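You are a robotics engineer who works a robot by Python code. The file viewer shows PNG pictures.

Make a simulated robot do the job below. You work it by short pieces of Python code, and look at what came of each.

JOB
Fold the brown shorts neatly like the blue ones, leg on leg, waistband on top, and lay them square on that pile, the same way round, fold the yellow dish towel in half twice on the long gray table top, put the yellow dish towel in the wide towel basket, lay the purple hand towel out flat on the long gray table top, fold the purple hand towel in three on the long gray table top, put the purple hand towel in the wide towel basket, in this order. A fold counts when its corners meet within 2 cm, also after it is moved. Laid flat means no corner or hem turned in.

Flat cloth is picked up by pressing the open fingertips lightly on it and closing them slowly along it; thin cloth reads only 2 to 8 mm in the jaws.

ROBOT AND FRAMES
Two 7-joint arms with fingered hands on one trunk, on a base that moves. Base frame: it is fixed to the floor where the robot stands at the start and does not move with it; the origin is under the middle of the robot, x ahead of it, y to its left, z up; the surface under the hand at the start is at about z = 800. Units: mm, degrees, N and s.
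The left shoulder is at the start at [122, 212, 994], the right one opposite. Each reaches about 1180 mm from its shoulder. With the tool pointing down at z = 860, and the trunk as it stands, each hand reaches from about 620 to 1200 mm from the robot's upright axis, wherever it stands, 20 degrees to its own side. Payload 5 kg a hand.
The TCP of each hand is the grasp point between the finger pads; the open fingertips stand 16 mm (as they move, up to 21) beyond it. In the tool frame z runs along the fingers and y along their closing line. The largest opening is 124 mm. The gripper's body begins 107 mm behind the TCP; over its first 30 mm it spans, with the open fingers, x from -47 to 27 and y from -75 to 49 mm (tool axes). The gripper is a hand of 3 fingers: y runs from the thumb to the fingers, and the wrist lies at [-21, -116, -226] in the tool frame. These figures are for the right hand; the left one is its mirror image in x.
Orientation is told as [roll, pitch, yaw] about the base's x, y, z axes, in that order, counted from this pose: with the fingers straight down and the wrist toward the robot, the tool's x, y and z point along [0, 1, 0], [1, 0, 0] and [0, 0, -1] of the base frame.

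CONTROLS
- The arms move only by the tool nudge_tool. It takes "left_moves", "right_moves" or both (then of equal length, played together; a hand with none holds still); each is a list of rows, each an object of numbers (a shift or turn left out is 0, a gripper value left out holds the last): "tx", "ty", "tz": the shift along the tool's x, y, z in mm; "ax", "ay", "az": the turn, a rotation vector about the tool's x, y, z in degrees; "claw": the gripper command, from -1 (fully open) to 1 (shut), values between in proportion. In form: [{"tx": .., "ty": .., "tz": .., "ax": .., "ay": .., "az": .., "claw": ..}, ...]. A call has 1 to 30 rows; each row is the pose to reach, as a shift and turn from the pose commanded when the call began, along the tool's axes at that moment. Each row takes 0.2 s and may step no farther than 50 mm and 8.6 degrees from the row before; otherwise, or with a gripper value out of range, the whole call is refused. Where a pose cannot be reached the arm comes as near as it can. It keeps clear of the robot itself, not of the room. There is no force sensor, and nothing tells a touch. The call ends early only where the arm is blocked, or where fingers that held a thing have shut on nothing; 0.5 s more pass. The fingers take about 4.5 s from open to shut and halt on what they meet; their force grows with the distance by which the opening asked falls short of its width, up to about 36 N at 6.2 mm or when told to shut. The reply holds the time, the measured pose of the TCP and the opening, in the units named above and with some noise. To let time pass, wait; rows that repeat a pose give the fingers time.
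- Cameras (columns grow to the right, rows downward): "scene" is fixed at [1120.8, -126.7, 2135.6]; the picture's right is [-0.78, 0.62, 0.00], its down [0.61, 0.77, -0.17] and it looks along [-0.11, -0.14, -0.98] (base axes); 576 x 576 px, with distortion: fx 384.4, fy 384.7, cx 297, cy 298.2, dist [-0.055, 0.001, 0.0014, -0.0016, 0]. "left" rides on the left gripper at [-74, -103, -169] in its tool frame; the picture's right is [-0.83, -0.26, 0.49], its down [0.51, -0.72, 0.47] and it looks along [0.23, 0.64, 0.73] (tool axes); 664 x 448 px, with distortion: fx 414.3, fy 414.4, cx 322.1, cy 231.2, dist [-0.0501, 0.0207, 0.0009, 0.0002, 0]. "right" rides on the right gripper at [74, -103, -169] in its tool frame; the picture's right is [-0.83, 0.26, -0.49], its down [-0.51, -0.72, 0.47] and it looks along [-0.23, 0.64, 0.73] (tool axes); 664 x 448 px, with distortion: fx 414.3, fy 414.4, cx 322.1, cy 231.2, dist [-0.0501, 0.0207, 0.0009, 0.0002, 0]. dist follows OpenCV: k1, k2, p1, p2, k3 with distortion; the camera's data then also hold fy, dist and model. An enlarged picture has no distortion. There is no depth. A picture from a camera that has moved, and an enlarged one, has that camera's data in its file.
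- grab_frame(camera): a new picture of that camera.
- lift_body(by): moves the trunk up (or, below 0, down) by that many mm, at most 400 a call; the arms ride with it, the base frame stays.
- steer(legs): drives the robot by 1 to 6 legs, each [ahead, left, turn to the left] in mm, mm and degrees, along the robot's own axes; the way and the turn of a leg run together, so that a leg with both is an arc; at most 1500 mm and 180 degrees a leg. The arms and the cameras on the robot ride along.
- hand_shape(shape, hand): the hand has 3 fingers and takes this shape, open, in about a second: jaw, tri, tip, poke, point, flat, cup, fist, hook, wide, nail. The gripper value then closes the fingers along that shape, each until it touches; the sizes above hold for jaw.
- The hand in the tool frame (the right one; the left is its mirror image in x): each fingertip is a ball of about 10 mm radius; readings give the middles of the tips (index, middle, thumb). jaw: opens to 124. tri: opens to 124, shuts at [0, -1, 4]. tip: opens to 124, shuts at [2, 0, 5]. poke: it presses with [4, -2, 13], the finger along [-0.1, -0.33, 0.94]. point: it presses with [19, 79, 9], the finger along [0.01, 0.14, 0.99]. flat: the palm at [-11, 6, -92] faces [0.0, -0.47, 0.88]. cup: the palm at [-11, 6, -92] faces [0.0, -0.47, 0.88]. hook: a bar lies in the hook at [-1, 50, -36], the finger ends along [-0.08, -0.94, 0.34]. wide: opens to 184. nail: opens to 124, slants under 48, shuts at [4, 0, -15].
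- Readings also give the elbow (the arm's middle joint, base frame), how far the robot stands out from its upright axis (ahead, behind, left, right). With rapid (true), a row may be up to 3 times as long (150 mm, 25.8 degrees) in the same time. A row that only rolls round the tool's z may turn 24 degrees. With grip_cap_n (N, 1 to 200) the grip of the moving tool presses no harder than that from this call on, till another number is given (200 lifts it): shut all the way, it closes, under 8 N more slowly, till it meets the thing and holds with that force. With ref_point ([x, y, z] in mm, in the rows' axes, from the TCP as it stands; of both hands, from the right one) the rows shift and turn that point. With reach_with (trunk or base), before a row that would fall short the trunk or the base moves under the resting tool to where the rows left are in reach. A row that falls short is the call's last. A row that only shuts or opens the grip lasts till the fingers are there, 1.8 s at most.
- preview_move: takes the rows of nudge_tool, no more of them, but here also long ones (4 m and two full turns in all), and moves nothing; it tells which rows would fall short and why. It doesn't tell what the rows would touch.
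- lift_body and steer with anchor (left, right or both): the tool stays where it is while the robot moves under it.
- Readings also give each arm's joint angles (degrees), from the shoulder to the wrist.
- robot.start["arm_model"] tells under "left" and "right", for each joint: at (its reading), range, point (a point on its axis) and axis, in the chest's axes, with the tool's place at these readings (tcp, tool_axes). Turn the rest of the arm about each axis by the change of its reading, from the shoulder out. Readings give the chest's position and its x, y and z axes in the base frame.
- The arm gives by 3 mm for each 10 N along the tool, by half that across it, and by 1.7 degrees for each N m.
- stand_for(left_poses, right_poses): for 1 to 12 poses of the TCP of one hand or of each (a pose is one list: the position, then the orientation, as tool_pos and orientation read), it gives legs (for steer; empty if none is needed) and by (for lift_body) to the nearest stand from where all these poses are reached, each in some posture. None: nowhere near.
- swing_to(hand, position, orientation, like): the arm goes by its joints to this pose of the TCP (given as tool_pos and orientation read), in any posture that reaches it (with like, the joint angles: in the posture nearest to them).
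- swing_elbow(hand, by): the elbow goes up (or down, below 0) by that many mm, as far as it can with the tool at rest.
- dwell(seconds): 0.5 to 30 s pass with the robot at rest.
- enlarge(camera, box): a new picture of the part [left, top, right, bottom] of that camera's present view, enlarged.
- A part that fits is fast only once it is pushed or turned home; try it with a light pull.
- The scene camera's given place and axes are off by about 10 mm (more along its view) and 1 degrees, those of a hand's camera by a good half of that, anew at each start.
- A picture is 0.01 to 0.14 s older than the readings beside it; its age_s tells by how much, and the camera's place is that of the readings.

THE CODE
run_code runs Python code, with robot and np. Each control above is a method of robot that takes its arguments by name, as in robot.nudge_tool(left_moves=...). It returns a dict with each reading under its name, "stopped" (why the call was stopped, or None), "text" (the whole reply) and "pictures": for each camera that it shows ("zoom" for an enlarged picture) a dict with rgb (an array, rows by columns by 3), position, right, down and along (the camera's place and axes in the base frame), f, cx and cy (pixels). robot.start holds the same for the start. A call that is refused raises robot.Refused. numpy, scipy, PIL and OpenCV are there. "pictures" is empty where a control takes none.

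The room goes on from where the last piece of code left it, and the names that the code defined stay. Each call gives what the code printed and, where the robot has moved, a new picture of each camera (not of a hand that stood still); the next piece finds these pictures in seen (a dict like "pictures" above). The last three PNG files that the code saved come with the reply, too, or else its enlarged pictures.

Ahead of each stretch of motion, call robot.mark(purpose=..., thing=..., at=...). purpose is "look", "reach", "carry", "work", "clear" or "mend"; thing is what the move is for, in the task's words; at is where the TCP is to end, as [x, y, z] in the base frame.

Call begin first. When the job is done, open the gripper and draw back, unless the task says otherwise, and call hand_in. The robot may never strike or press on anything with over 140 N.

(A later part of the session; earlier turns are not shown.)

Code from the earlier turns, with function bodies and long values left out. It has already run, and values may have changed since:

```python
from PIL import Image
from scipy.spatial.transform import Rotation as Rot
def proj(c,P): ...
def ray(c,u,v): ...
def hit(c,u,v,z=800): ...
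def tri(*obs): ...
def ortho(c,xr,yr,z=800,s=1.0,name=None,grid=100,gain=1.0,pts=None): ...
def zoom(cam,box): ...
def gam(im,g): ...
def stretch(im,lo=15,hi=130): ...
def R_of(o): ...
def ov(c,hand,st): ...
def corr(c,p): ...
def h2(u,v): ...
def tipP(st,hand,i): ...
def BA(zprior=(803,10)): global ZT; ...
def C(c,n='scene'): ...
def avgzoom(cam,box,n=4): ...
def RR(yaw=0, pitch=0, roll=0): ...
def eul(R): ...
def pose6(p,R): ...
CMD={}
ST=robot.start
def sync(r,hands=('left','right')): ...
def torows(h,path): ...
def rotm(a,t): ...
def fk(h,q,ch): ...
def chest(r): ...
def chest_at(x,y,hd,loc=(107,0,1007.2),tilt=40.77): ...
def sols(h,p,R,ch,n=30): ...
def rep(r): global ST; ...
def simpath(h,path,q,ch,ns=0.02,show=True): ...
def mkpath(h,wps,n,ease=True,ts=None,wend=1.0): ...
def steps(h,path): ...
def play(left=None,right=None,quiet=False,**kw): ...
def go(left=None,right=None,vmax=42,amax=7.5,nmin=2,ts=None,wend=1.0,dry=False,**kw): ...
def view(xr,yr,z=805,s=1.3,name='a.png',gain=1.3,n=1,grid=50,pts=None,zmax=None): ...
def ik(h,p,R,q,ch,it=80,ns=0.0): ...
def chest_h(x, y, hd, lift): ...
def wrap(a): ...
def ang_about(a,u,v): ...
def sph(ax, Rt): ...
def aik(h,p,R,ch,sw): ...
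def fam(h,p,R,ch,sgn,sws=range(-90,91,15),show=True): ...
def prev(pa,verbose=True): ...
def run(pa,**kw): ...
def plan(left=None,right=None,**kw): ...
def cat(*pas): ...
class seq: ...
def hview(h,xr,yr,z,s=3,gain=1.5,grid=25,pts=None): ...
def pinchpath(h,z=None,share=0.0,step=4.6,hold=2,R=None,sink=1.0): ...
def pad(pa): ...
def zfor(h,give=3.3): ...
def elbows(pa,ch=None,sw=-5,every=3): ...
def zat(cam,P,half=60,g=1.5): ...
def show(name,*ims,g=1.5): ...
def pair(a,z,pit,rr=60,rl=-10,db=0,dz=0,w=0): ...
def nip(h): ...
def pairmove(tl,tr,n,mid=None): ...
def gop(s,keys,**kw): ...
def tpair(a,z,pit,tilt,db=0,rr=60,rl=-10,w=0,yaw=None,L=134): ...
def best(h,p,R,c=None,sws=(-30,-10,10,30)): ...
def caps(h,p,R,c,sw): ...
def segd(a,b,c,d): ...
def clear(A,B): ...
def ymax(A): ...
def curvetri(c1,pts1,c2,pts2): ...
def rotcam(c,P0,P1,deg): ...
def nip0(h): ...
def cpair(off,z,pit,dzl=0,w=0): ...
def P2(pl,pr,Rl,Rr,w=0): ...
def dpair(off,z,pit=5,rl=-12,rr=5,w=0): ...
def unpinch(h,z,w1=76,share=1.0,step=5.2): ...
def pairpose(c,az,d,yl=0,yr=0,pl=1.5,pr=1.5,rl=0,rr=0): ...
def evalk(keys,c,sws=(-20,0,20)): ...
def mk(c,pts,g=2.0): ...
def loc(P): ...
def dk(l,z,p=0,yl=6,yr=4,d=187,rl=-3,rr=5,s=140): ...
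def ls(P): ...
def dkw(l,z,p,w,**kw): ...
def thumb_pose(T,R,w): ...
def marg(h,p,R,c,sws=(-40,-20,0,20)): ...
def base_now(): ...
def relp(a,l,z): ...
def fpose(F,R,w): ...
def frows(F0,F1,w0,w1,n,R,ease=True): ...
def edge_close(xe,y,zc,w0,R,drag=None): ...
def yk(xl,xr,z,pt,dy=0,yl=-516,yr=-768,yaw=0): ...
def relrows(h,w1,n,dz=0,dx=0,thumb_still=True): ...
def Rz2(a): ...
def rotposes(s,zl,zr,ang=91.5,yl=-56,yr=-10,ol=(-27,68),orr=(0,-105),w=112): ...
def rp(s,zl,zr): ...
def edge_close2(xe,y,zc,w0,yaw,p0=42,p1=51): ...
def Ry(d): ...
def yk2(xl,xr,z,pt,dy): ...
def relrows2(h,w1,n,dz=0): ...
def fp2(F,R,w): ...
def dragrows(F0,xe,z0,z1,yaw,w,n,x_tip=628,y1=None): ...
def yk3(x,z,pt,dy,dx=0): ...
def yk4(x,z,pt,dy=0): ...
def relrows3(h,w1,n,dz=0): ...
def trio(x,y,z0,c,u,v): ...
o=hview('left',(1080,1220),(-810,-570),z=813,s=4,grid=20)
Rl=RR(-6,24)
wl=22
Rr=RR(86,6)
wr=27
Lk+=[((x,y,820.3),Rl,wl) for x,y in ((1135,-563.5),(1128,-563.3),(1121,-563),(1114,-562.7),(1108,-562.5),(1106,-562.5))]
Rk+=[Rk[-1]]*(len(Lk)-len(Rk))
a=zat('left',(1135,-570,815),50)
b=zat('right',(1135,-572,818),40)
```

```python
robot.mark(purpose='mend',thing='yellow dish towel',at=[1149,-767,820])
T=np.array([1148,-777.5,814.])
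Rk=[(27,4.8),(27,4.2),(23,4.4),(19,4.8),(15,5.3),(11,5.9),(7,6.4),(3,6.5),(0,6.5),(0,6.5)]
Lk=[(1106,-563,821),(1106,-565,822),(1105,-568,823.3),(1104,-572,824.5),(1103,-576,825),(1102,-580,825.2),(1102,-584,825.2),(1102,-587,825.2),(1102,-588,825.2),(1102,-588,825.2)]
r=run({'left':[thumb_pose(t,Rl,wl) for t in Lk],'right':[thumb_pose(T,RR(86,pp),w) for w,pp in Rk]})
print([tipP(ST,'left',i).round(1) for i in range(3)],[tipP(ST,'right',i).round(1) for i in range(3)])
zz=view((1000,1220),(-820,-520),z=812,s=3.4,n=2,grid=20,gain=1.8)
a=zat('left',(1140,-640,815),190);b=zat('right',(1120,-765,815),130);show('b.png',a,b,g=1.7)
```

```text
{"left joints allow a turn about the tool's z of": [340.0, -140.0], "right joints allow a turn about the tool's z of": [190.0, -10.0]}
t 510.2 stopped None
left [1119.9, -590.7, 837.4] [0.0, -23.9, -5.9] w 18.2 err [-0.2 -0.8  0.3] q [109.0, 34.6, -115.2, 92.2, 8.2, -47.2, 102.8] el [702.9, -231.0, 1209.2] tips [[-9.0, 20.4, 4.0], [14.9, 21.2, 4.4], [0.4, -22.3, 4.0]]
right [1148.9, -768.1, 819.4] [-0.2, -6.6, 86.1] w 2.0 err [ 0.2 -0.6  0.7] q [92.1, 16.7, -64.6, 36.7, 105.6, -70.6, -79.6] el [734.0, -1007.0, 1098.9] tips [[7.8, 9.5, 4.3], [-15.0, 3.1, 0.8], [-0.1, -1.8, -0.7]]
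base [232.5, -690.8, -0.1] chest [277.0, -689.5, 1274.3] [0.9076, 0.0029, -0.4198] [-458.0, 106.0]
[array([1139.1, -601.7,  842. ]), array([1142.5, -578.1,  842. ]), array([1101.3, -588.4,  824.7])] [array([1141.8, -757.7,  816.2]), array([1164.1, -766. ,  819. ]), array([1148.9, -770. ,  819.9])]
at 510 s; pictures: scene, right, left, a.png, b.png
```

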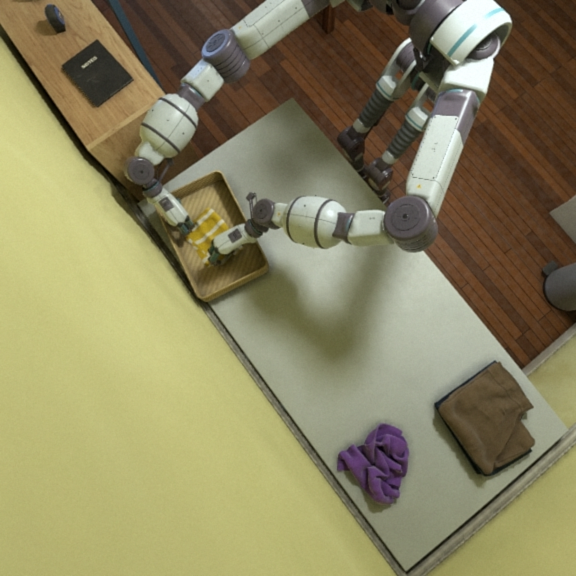

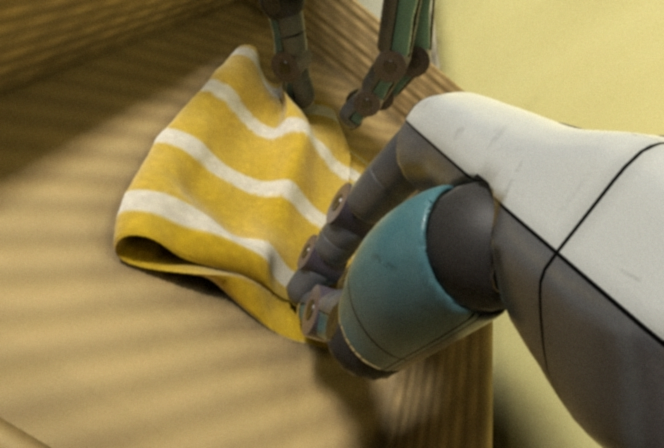

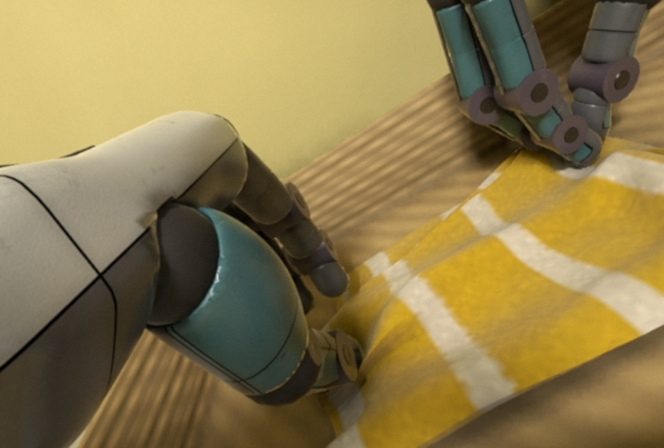

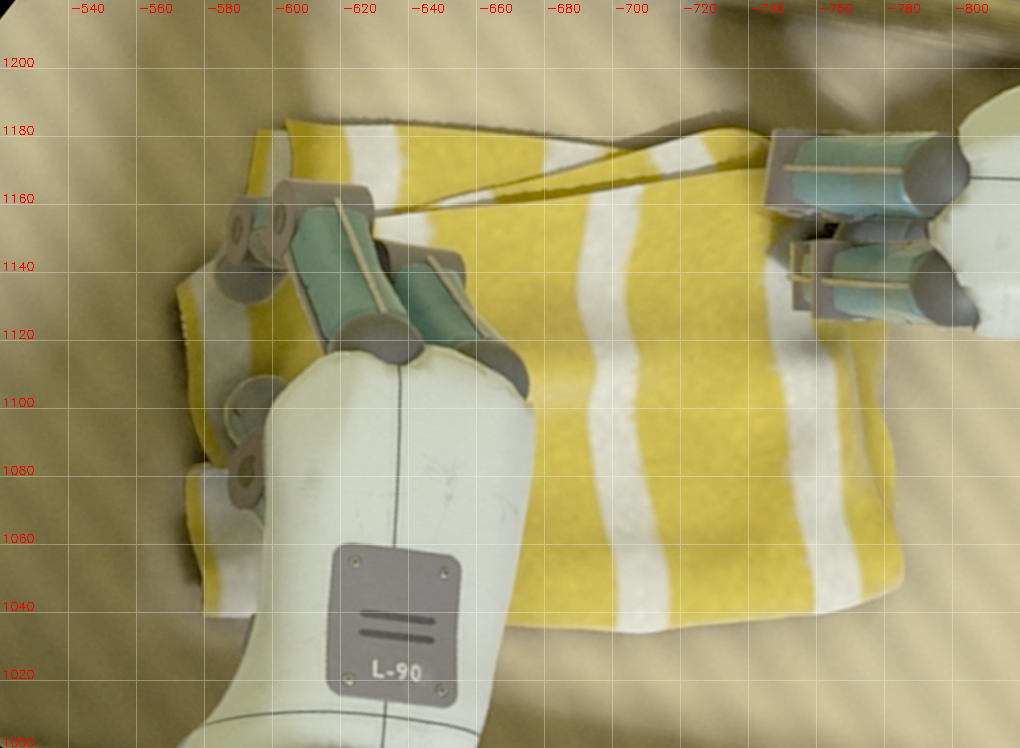

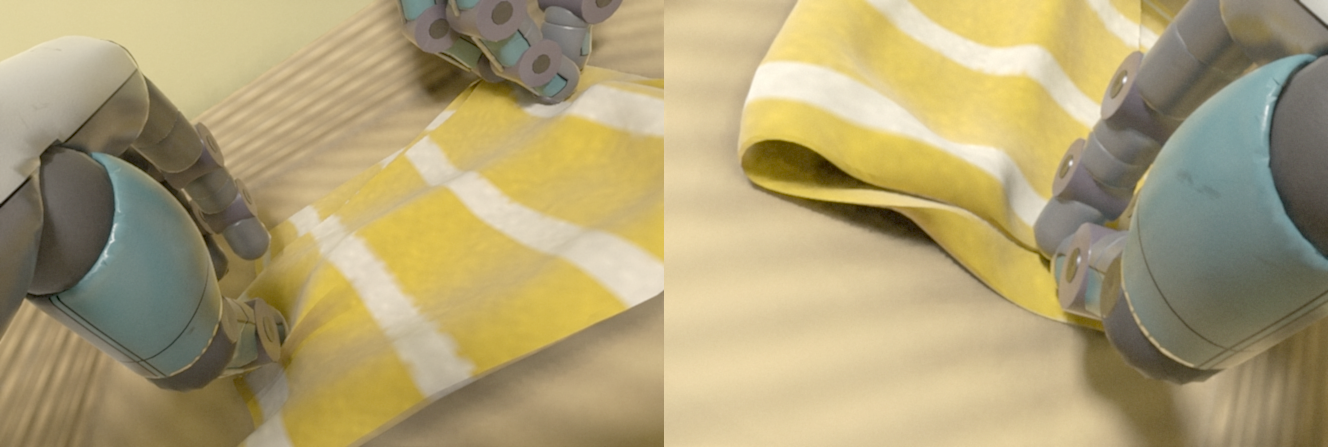

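```python
robot.mark(purpose='mend',thing='yellow dish towel',at=[1150,-612,828])
Rp=RR(-6,-12)
pl=CMD['left'][0]
L=[(pl+[0,0,6],RR(-6,21),24),(pl+[5,-4,11],RR(-6,14),26),(pl+[12,-9,11],RR(-6,6),28),fpose((1168,-611,842),RR(-6,-2),30),fpose((1173,-614,833),RR(-6,-9),30),fpose((1174,-615,824),Rp,30),fpose((1174,-615,819),Rp,30),fpose((1174,-615,818.3),Rp,30)]
pr=CMD['right'][0]
Rw=[(pr+[0,0,1.5],RR(86,6),8),(pr+[0,0,6],RR(86,5),14),(pr+[0,1,14],RR(86,2),22),(pr+[0,3,22],RR(86,-2),30),(pr+[0,5,27],RR(86,-6),36),(pr+[0,6,29],RR(86,-9),40)]
Rw+=[Rw[-1]]*2
r=run({'left':L,'right':Rw})
print([tipP(ST,'left',i).round(1) for i in range(3)],[tipP(ST,'right',i).round(1) for i in range(3)])
zz=view((1000,1220),(-820,-520),z=812,s=3.4,n=2,grid=20,gain=1.8)
a=zat('left',(1150,-770,815),110);b=zat('right',(1130,-775,815),130);show('b.png',a,b,g=1.7)
```

```text
{"left joints allow a turn about the tool's z of": [70.0, -80.0], "right joints allow a turn about the tool's z of": [90.0, -10.0]}
t 512.4 stopped None
left [1151.8, -613.6, 830.6] [0.0, 11.9, -5.9] w 29.0 err [ 1.1 -1.1  2.4] q [115.3, 19.0, -118.7, 62.8, 84.9, -45.7, 45.8] el [757.2, -350.1, 1253.1] tips [[-9.4, 23.5, 4.6], [16.4, 25.6, 5.7], [0.4, -25.0, 4.2]]
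right [1149.1, -761.7, 847.0] [-0.1, 8.8, 85.9] w 39.0 err [ 0.4 -0.2 -0.7] q [97.5, 15.0, -72.7, 40.5, 95.5, -72.8, -67.1] el [750.2, -990.0, 1136.0] tips [[9.3, 28.9, 5.0], [-15.5, 30.3, 4.7], [0.6, -29.9, 2.9]]
base [232.5, -690.8, -0.1] chest [277.1, -689.4, 1274.6] [0.9078, 0.0028, -0.4194] [-458.0, 106.0]
[array([1172.8, -625.2,  821.3]), array([1177.2, -599.7,  819.7]), array([1126.6, -610.6,  831.6])] [array([1141.8, -733.3,  837.6]), array([1166.7, -733.7,  837.7]), array([1146.4, -791.6,  848.7])]
at 512 s; pictures: scene, right, left, a.png, b.png
```

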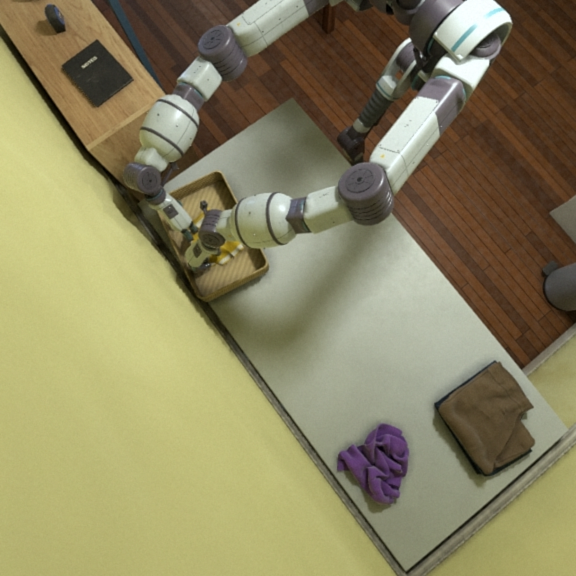

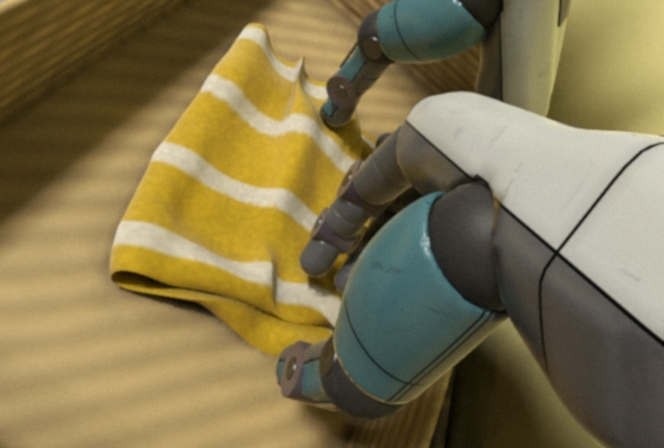

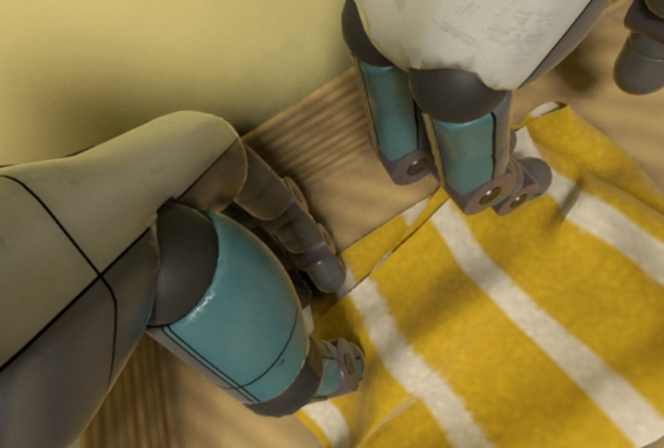

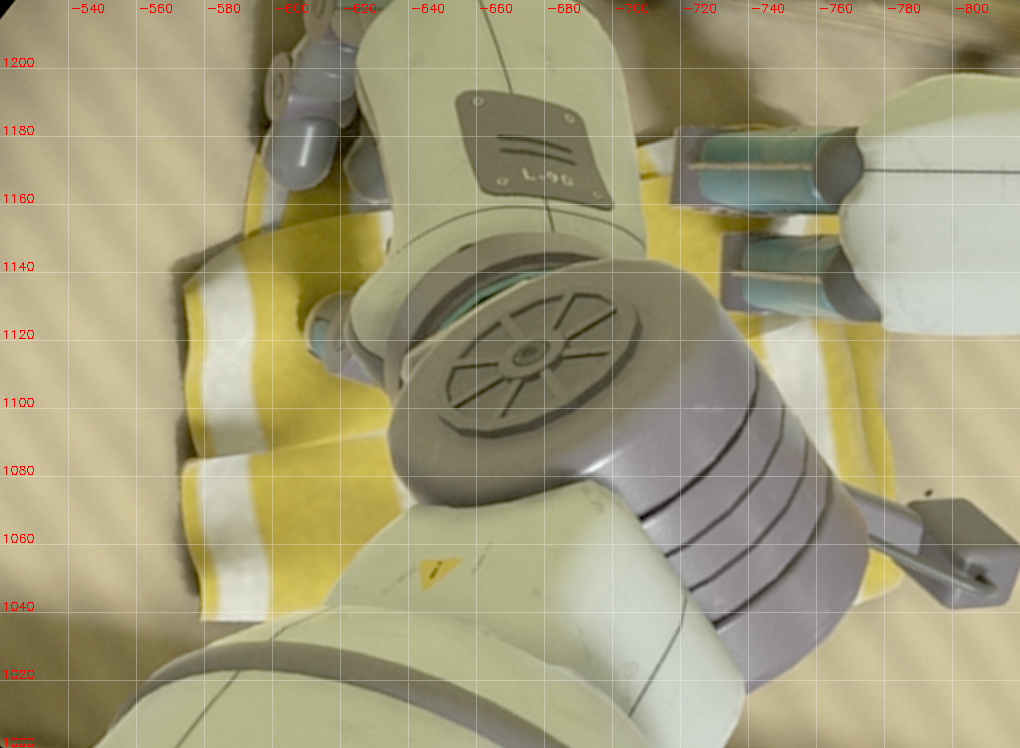

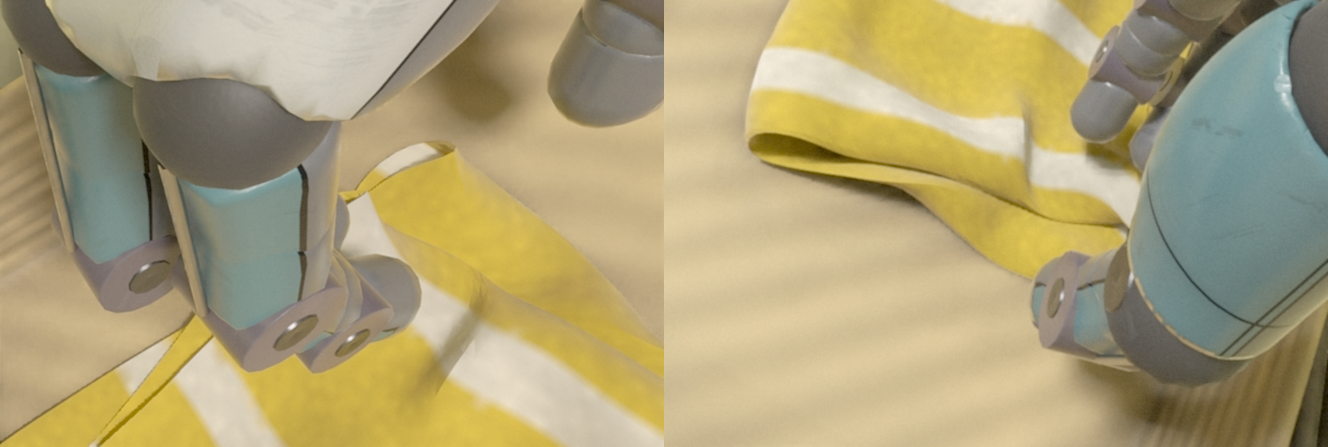

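```python
for n,uv,z in (('top corner',(368,190),815),('bottom corner',(456,149),811),('top edge',(385,225),815),('top edge2',(480,278),816),('bottom edge',(560,235),809),('far top',(200,335),814),('far bot',(190,315),812)): print(n,hit(a,*uv,z).round(1))
for n,uv,z in (('top edge',(1122,226),815),('top edge2',(1040,215),815),('bottom edge',(1030,277),808)): print(n,hit(b,uv[0]-664,uv[1],z).round(1))
a=zat('left',(1165,-775,813),45);show('b.png',a,g=1.7)
```

```text
top corner [1179.  -755.8  815. ]
bottom corner [1175.5 -778.9  811. ]
top edge [1168.2 -752.2  815. ]
top edge2 [1142.6 -757.2  816. ]
bottom edge [1142.2 -779.   809. ]
far top [1174.3 -699.8  814. ]
far bot [1181.9 -701.4  812. ]
top edge [1171.3 -756.4  815. ]
top edge2 [1141.2 -765.1  815. ]
bottom edge [1147.3 -783.6  808. ]
at 512 s; pictures: b.png
```

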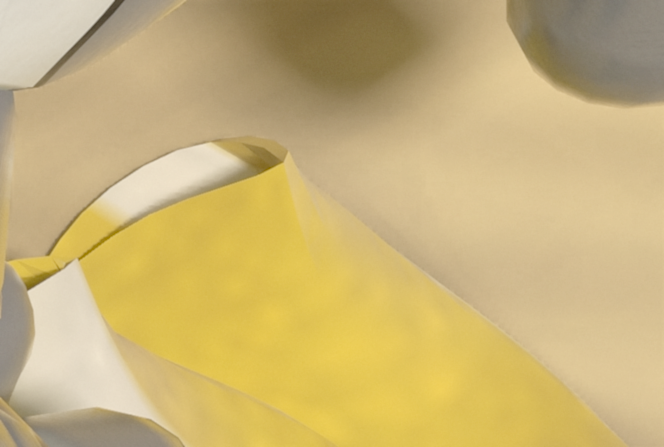

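```python
robot.mark(purpose='mend',thing='yellow dish towel',at=[1156,-795,828])
R=RR(86,-10);w=26
ks=[((1156,-740,832),34),((1157,-744,824),28),((1157,-745,818.5),w),((1157,-746,817),w),((1157,-751,817),w),((1157,-757,817),w),((1157,-763,817),w),((1157,-768,817),w+1),((1157,-770,817),w+2)]
pa={'right':[fpose(F,R,ww) for F,ww in ks]}
p=pa['right'][-1][0];print('wrist',p+R@np.array([-21,-116,-226]))
r=run(pa)
print([tipP(ST,'right',i).round(1) for i in range(3)])
zz=view((1000,1220),(-820,-520),z=812,s=3.4,n=2,grid=20,gain=1.8)
a=zat('left',(1150,-740,815),170);b=zat('right',(1130,-775,815),130);show('b.png',a,b,g=1.7)
```

```text
wrist [1171.13 -869.02 1068.6 ]
{"right joints allow a turn about the tool's z of": [100.0, -10.0]}
t 514.6 stopped None
left [1150.8, -613.8, 831.4] [-0.1, 11.8, -6.0] w 29.2 err [ 0.1 -1.3  3.2] q [115.3, 19.1, -118.7, 63.0, 84.9, -45.6, 45.8] el [757.2, -350.1, 1253.1] tips [[-9.1, 24.6, 5.1], [16.4, 25.6, 5.7], [0.4, -25.0, 4.2]]
right [1154.7, -790.5, 827.7] [-0.1, 9.5, 86.1] w 27.7 err [-0.7  2.2  1.8] q [96.8, 14.4, -71.6, 35.7, 94.9, -73.5, -71.6] el [749.1, -986.1, 1130.0] tips [[8.5, 24.9, 5.8], [-15.3, 24.8, 4.7], [-0.3, -23.3, 4.1]]
base [232.5, -690.8, -0.1] chest [276.1, -689.1, 1274.6] [0.9081, 0.0028, -0.4188] [-458.0, 106.0]
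[array([1147.8, -766.4,  817.9]), array([1171.6, -767.9,  819. ]), array([1153.4, -814.1,  827.5])]
at 515 s; pictures: scene, right, a.png, b.png
```

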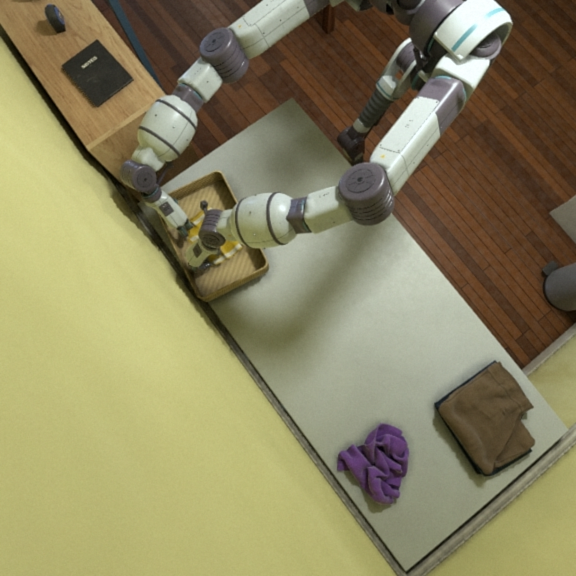

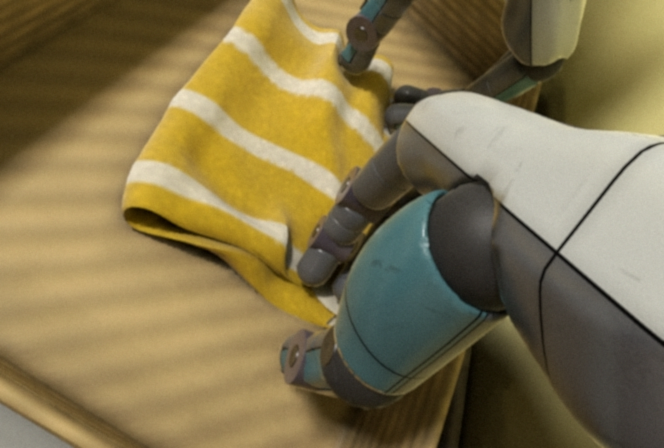

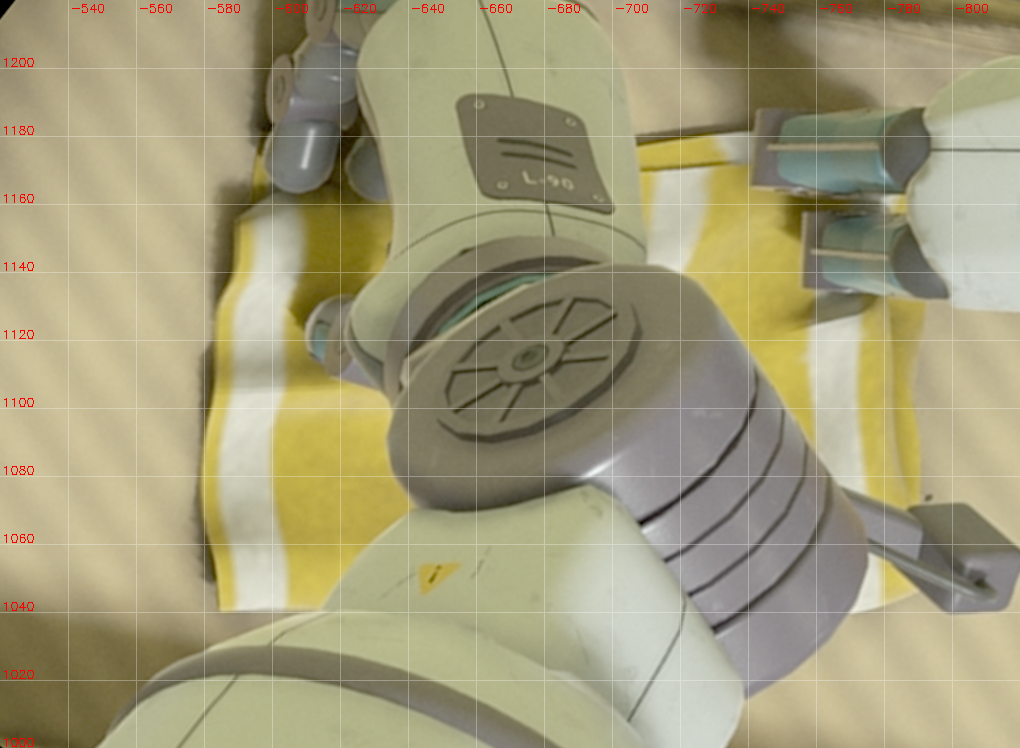

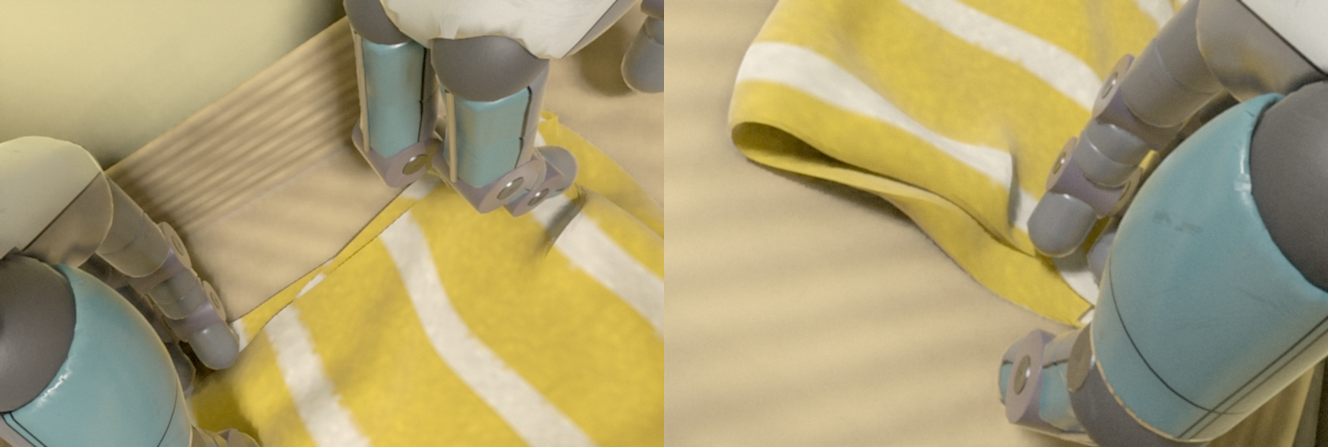

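```python
robot.mark(purpose='mend',thing='yellow dish towel',at=[1128,-625,852])
pl=CMD['left'][0]
L=[(pl+[0,0,5],RR(-6,-10),31),(pl+[-1,0,13],RR(-6,-4),32),(pl+[-7,-3,21],RR(-6,4),32),(pl+[-15,-8,25],RR(-6,12),32),(pl+[-22,-12,25],RR(-6,19),32),(pl+[-24,-13,24],RR(-6,22),32)]
r=run({'left':L})
print([tipP(ST,'left',i).round(1) for i in range(3)])
zz=view((1000,1220),(-820,-520),z=812,s=3.4,n=2,grid=20,gain=1.8)
zz=view((1120,1200),(-640,-570),z=812,s=10,n=6,grid=20,gain=2.0,name='c.png')
a=zat('left',(1150,-680,815),200);b=zat('right',(1150,-610,815),70);show('b.png',a,b,g=1.7)
```

```text
{"left joints allow a turn about the tool's z of": [350.0, -140.0]}
t 516.8 stopped None
left [1126.3, -626.2, 852.5] [0.0, -21.8, -6.0] w 31.1 err [-0.4 -0.7  0.3] q [111.3, 30.9, -115.6, 90.8, 14.7, -47.9, 100.2] el [720.0, -259.1, 1223.0] tips [[-9.1, 24.6, 5.1], [16.2, 25.8, 5.2], [0.2, -25.8, 3.7]]
right [1155.7, -793.4, 826.8] [-0.1, 9.8, 85.9] w 26.8 err [ 0.3 -0.7  0.9] q [97.5, 14.7, -73.7, 35.8, 96.6, -72.9, -71.5] el [750.0, -987.8, 1134.1] tips [[8.5, 22.2, 5.0], [-15.8, 23.5, 5.7], [0.5, -25.6, 3.7]]
base [232.5, -690.8, -0.1] chest [277.1, -690.0, 1273.7] [0.9073, 0.0029, -0.4204] [-458.0, 106.0]
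[array([1149.9, -637.8,  856.9]), array([1153.7, -612.8,  857.3]), array([1103.9, -623.6,  839.5])]
at 517 s; pictures: scene, left, a.png, c.png, b.png
```

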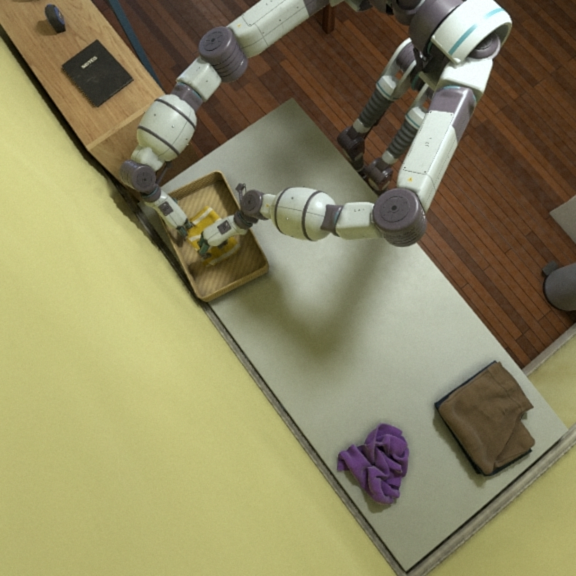

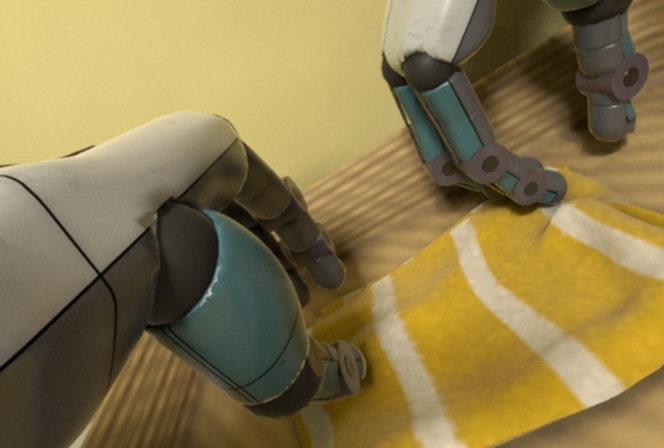

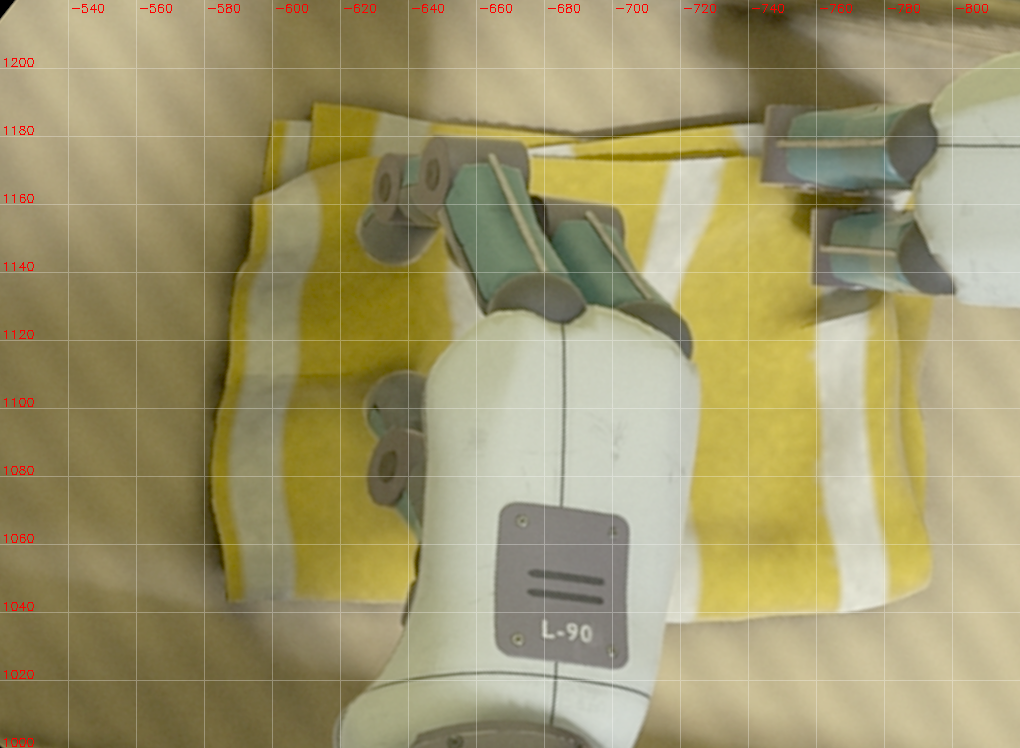

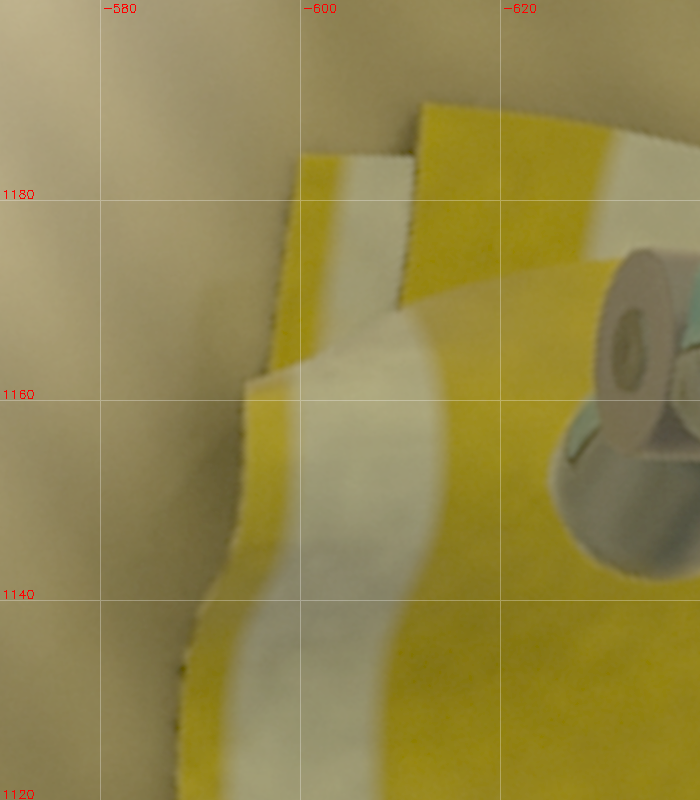

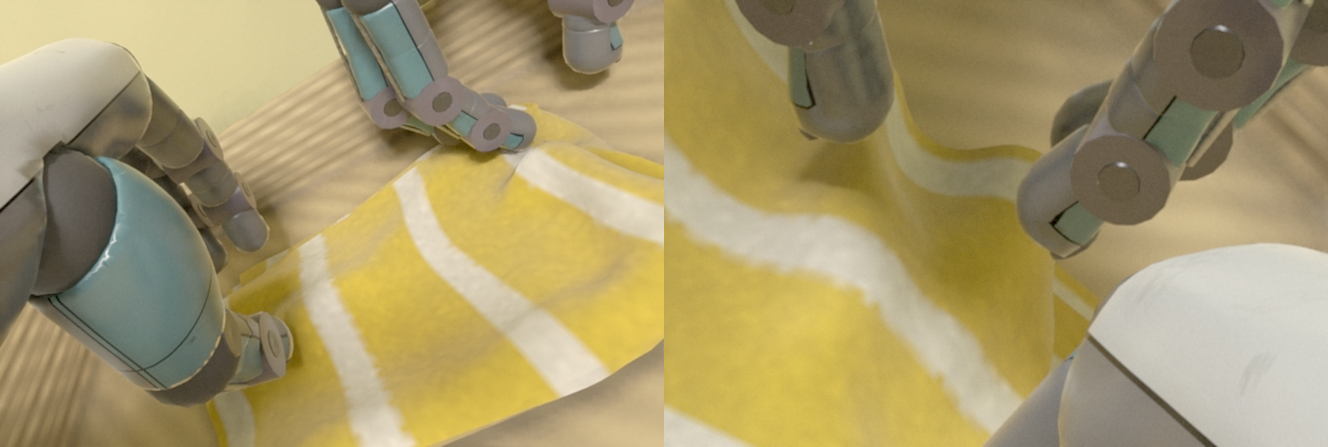

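```python
robot.mark(purpose='mend',thing='yellow dish towel',at=[1150,-601,838])
R=RR(-6,22);w=31
ks=[(1115,-618,847),(1134,-608,850),(1149,-601,847),(1153,-599,840),(1151,-599,835),(1146,-599,831.5),(1140,-599,828.5),(1134,-599,826.3),(1129,-599,825),(1127,-599,824.8)]
r=run({'left':[thumb_pose(T,R,w+(1 if i>4 else 0)) for i,T in enumerate(ks)]})
print([tipP(ST,'left',i).round(1) for i in range(3)])
zz=view((1080,1200),(-650,-570),z=812,s=8,n=6,grid=20,gain=2.0,name='c.png')
a=zat('left',(1160,-620,815),100);b=zat('right',(1150,-610,815),70);show('b.png',a,b,g=1.7)
```

```text
{"left joints allow a turn about the tool's z of": [350.0, -140.0]}
t 519.2 stopped None
left [1149.9, -601.8, 837.6] [-0.1, -21.9, -5.9] w 31.1 err [-0.2 -0.4 -0.4] q [109.9, 31.1, -115.6, 86.1, 13.9, -43.5, 99.8] el [717.8, -257.1, 1214.2] tips [[-9.1, 24.6, 5.1], [16.2, 25.8, 5.2], [0.2, -25.8, 3.7]]
right [1155.9, -793.2, 826.9] [-0.1, 9.7, 85.9] w 27.8 err [ 0.5 -0.5  1. ] q [97.4, 14.6, -73.6, 35.6, 96.6, -72.9, -71.6] el [749.7, -987.0, 1133.9] tips [[8.6, 24.7, 5.0], [-16.1, 23.4, 4.7], [0.5, -25.6, 3.7]]
base [232.5, -690.8, -0.1] chest [276.9, -689.4, 1274.5] [0.9079, 0.0029, -0.4192] [-458.0, 106.0]
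[array([1173.6, -613.4,  842.1]), array([1177.3, -588.4,  842.4]), array([1127.5, -599.3,  824.5])]
at 519 s; pictures: scene, left, c.png, b.png
```

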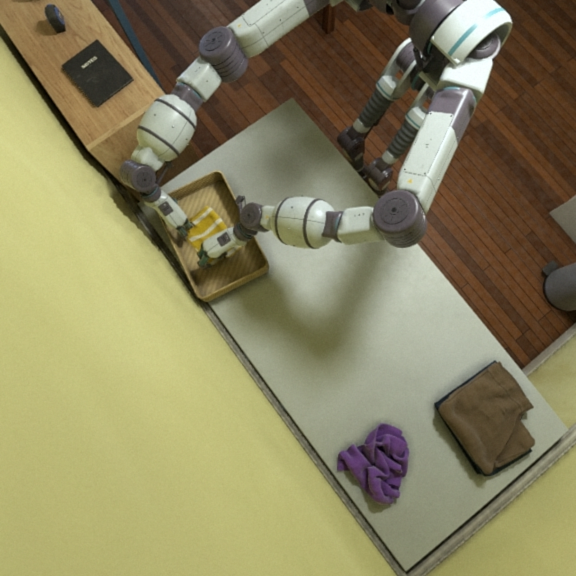

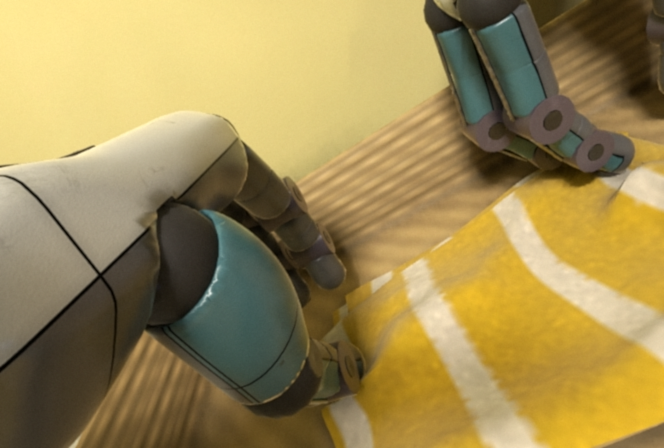

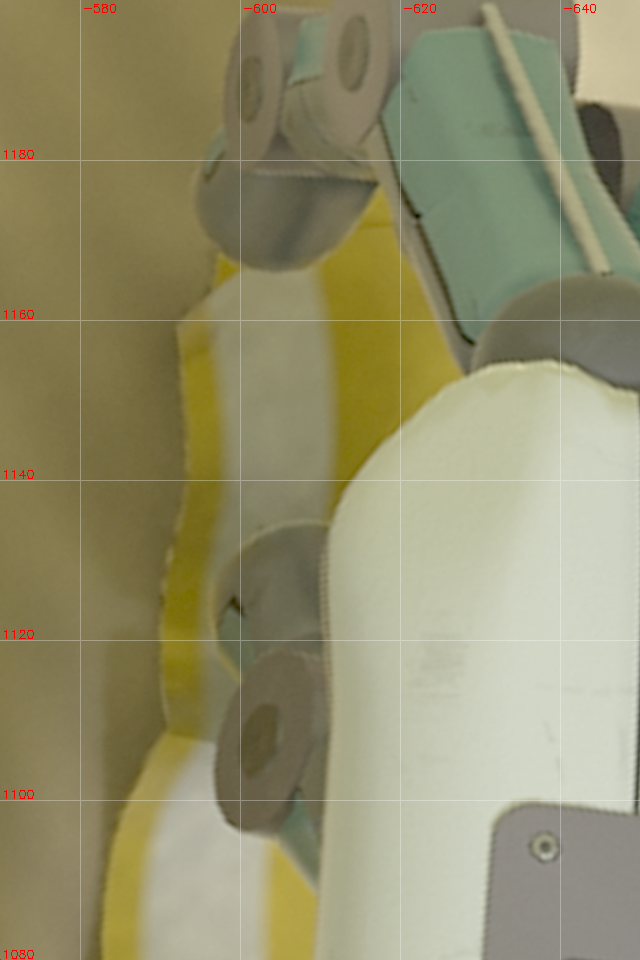

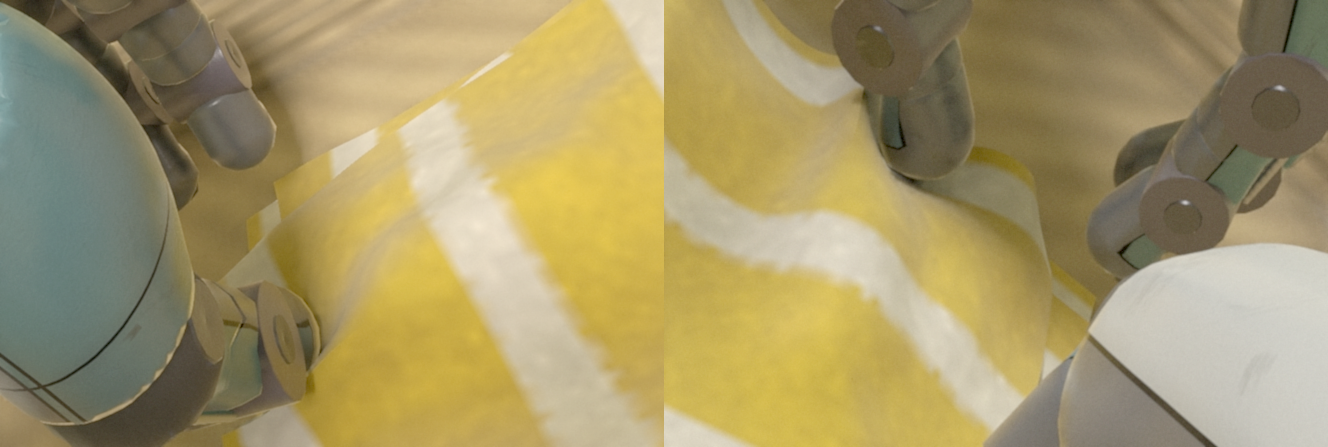

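```python
print(trio(1159.5,-592,812,b,1033-664,183),trio(1145,-593.5,812,b,990-664,149),trio(1140,-593.5,812,b,975-664,147))
b2=zat('right',(1162,-603,818),30);a2=zat('left',(1165,-605,816),40);show('b.png',a2,b2,g=1.8)
zz=view((1140,1180),(-625,-585),z=812,s=20,n=10,grid=20,gain=2.3,name='c.png')
```

```text
(array([1157.23, -589.79,  816.83]), [2.2, 2.2]) (array([1142.94, -590.8 ,  818.56]), [2.0, 2.0]) (array([1138.77, -591.47,  817.13]), [1.2, 1.2])
at 519 s; pictures: b.png, c.png
```

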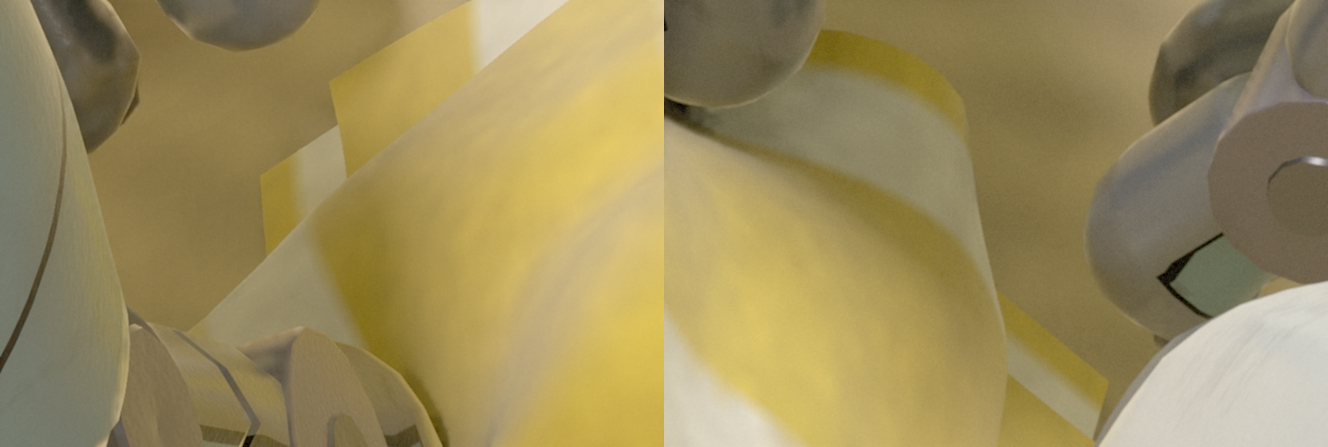

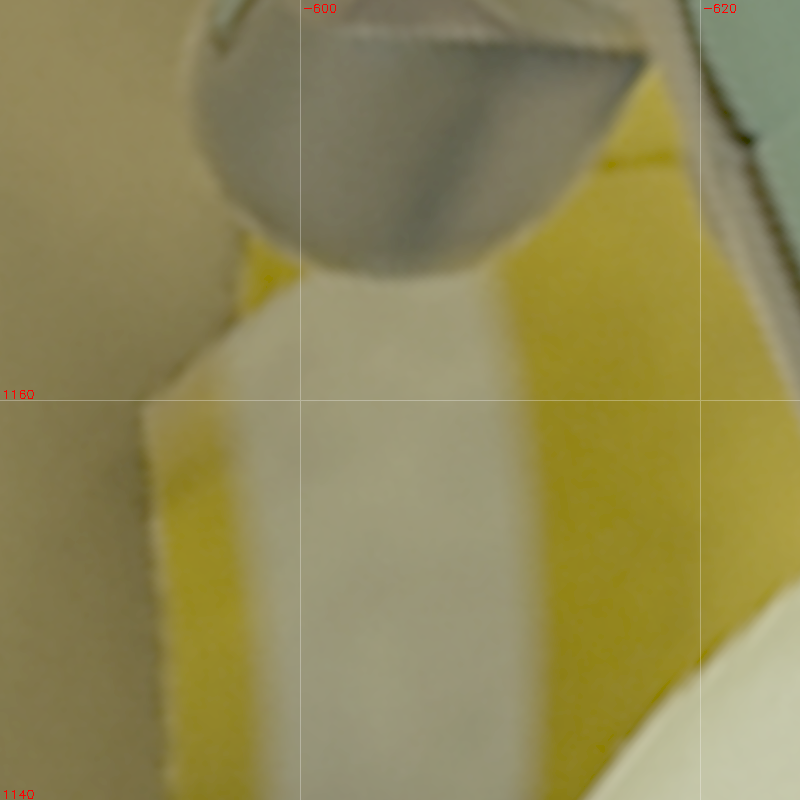

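```python
from scipy.optimize import least_squares
def mt_pose(M,T,roll=-7):
    M=np.array(M,float);T=np.array(T,float)
    def f(x): return RR(x[0],x[1],roll)@np.array([16,x[2]+21,1.4])-(M-T)
    s=least_squares(f,[-15,0,30]).x;R=RR(s[0],s[1],roll)
    return (T-R@np.array([0,-(s[2]/2+10.5),3.6]),R,s[2]),s
M=np.array([1183,-613,817.6])
ks=[((1180,-597,838),(1127.5,-600,825.5)),((1182,-606,831),(1128,-602,825.5)),((1183,-612,824),(1128,-604,825)),(M+[0,0,1.5],(1128,-605,823)),(M,(1128,-605,821.6))]
for T in ((1124,-607),(1119,-609.5),(1114,-612),(1109,-614.5),(1105,-616.5),(1103,-617.5)): ks.append((M,(*T,821.6)))
ks+=[(M+[0,0,4],(1101.5,-618,826)),(M+[0,0,12],(1100.5,-618,835))]
rows=[]
for i,(m,t) in enumerate(ks):
    ps,s=mt_pose(m,t,roll=[-2,-5][i] if i<2 else -7);rows.append(ps);print(s.round(1))
print(prev({'left':rows},True))
```

```text
[-14.4  16.2  30.6]
[-21.2   9.1  31. ]
[-24.7   2.5  32.2]
[-24.7  -0.6  32.4]
[-24.7  -0.7  32.4]
[-21.2  -0.7  36.2]
[-17.3  -0.6  41.2]
[-14.   -0.6  46.2]
[-11.1  -0.5  51.4]
[-9.  -0.5 55.5]
[-8.1 -0.5 57.6]
[-7.6 -0.8 59.2]
[-7.5 -1.5 60.3]
13 rows: every row is in reach
True
at 519 s; pictures: scene
```

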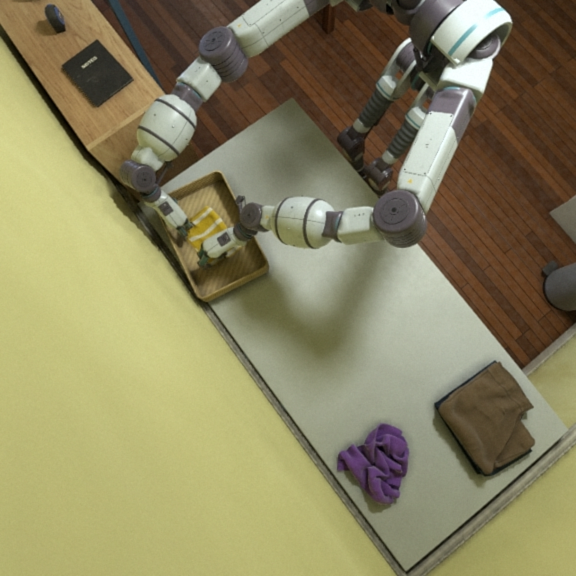

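```python
def subdiv(h,rows,dmax=45,amax=8.2):
    out=[];p0,R0,w0=CMD[h]
    for p,R,w in rows:
        rv=Rot.from_matrix(R0.T@R).as_rotvec();n=int(np.ceil(max(np.linalg.norm(p-p0)/dmax,np.degrees(np.linalg.norm(rv))/amax,1e-6)))
        for i in range(1,n+1): u=i/n;out.append((p0+(p-p0)*u,R0@Rot.from_rotvec(rv*u).as_matrix(),w0+(w-w0)*u))
        p0,R0,w0=p,R,w
    return out
rows=[(p,R,max(w,32.2)) for p,R,w in rows]
robot.mark(purpose='mend',thing='yellow dish towel',at=[1140,-623,838])
r=run({'left':subdiv('left',rows)})
print([tipP(ST,'left',i).round(1) for i in range(3)])
zz=view((1080,1210),(-670,-570),z=812,s=7,n=4,grid=20,gain=2.0,name='c.png')
a=zat('left',(1160,-630,815),120);b=zat('right',(1150,-610,815),70);show('b.png',a,b,g=1.7)
```

```text
{"left joints allow a turn about the tool's z of": [90.0, -110.0]}
t 525.2 stopped None
left [1141.7, -622.8, 836.9] [-7.1, 1.6, -7.6] w 60.5 err [ 0.8  0.1 -0.6] q [87.3, 27.3, -68.5, 74.4, 47.6, -58.4, 41.8] el [691.1, -287.2, 1071.0] tips [[-7.3, 39.8, 4.7], [15.3, 40.0, 4.6], [-0.4, -40.7, 3.3]]
right [1155.9, -792.7, 827.3] [-0.2, 9.7, 85.9] w 27.6 err [0.5 0.  1.4] q [97.6, 14.8, -73.6, 36.0, 96.6, -72.9, -71.3] el [749.9, -988.8, 1132.9] tips [[8.1, 23.7, 5.0], [-16.1, 23.4, 4.7], [0.5, -25.6, 3.7]]
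base [232.5, -690.8, -0.1] chest [277.5, -689.4, 1272.9] [0.9067, 0.0029, -0.4218] [-458.0, 106.0]
[array([1180. , -635.8,  832. ]), array([1183.1, -613.6,  829.3]), array([1101.2, -618.2,  834.8])]
at 525 s; pictures: scene, left, c.png, b.png
```

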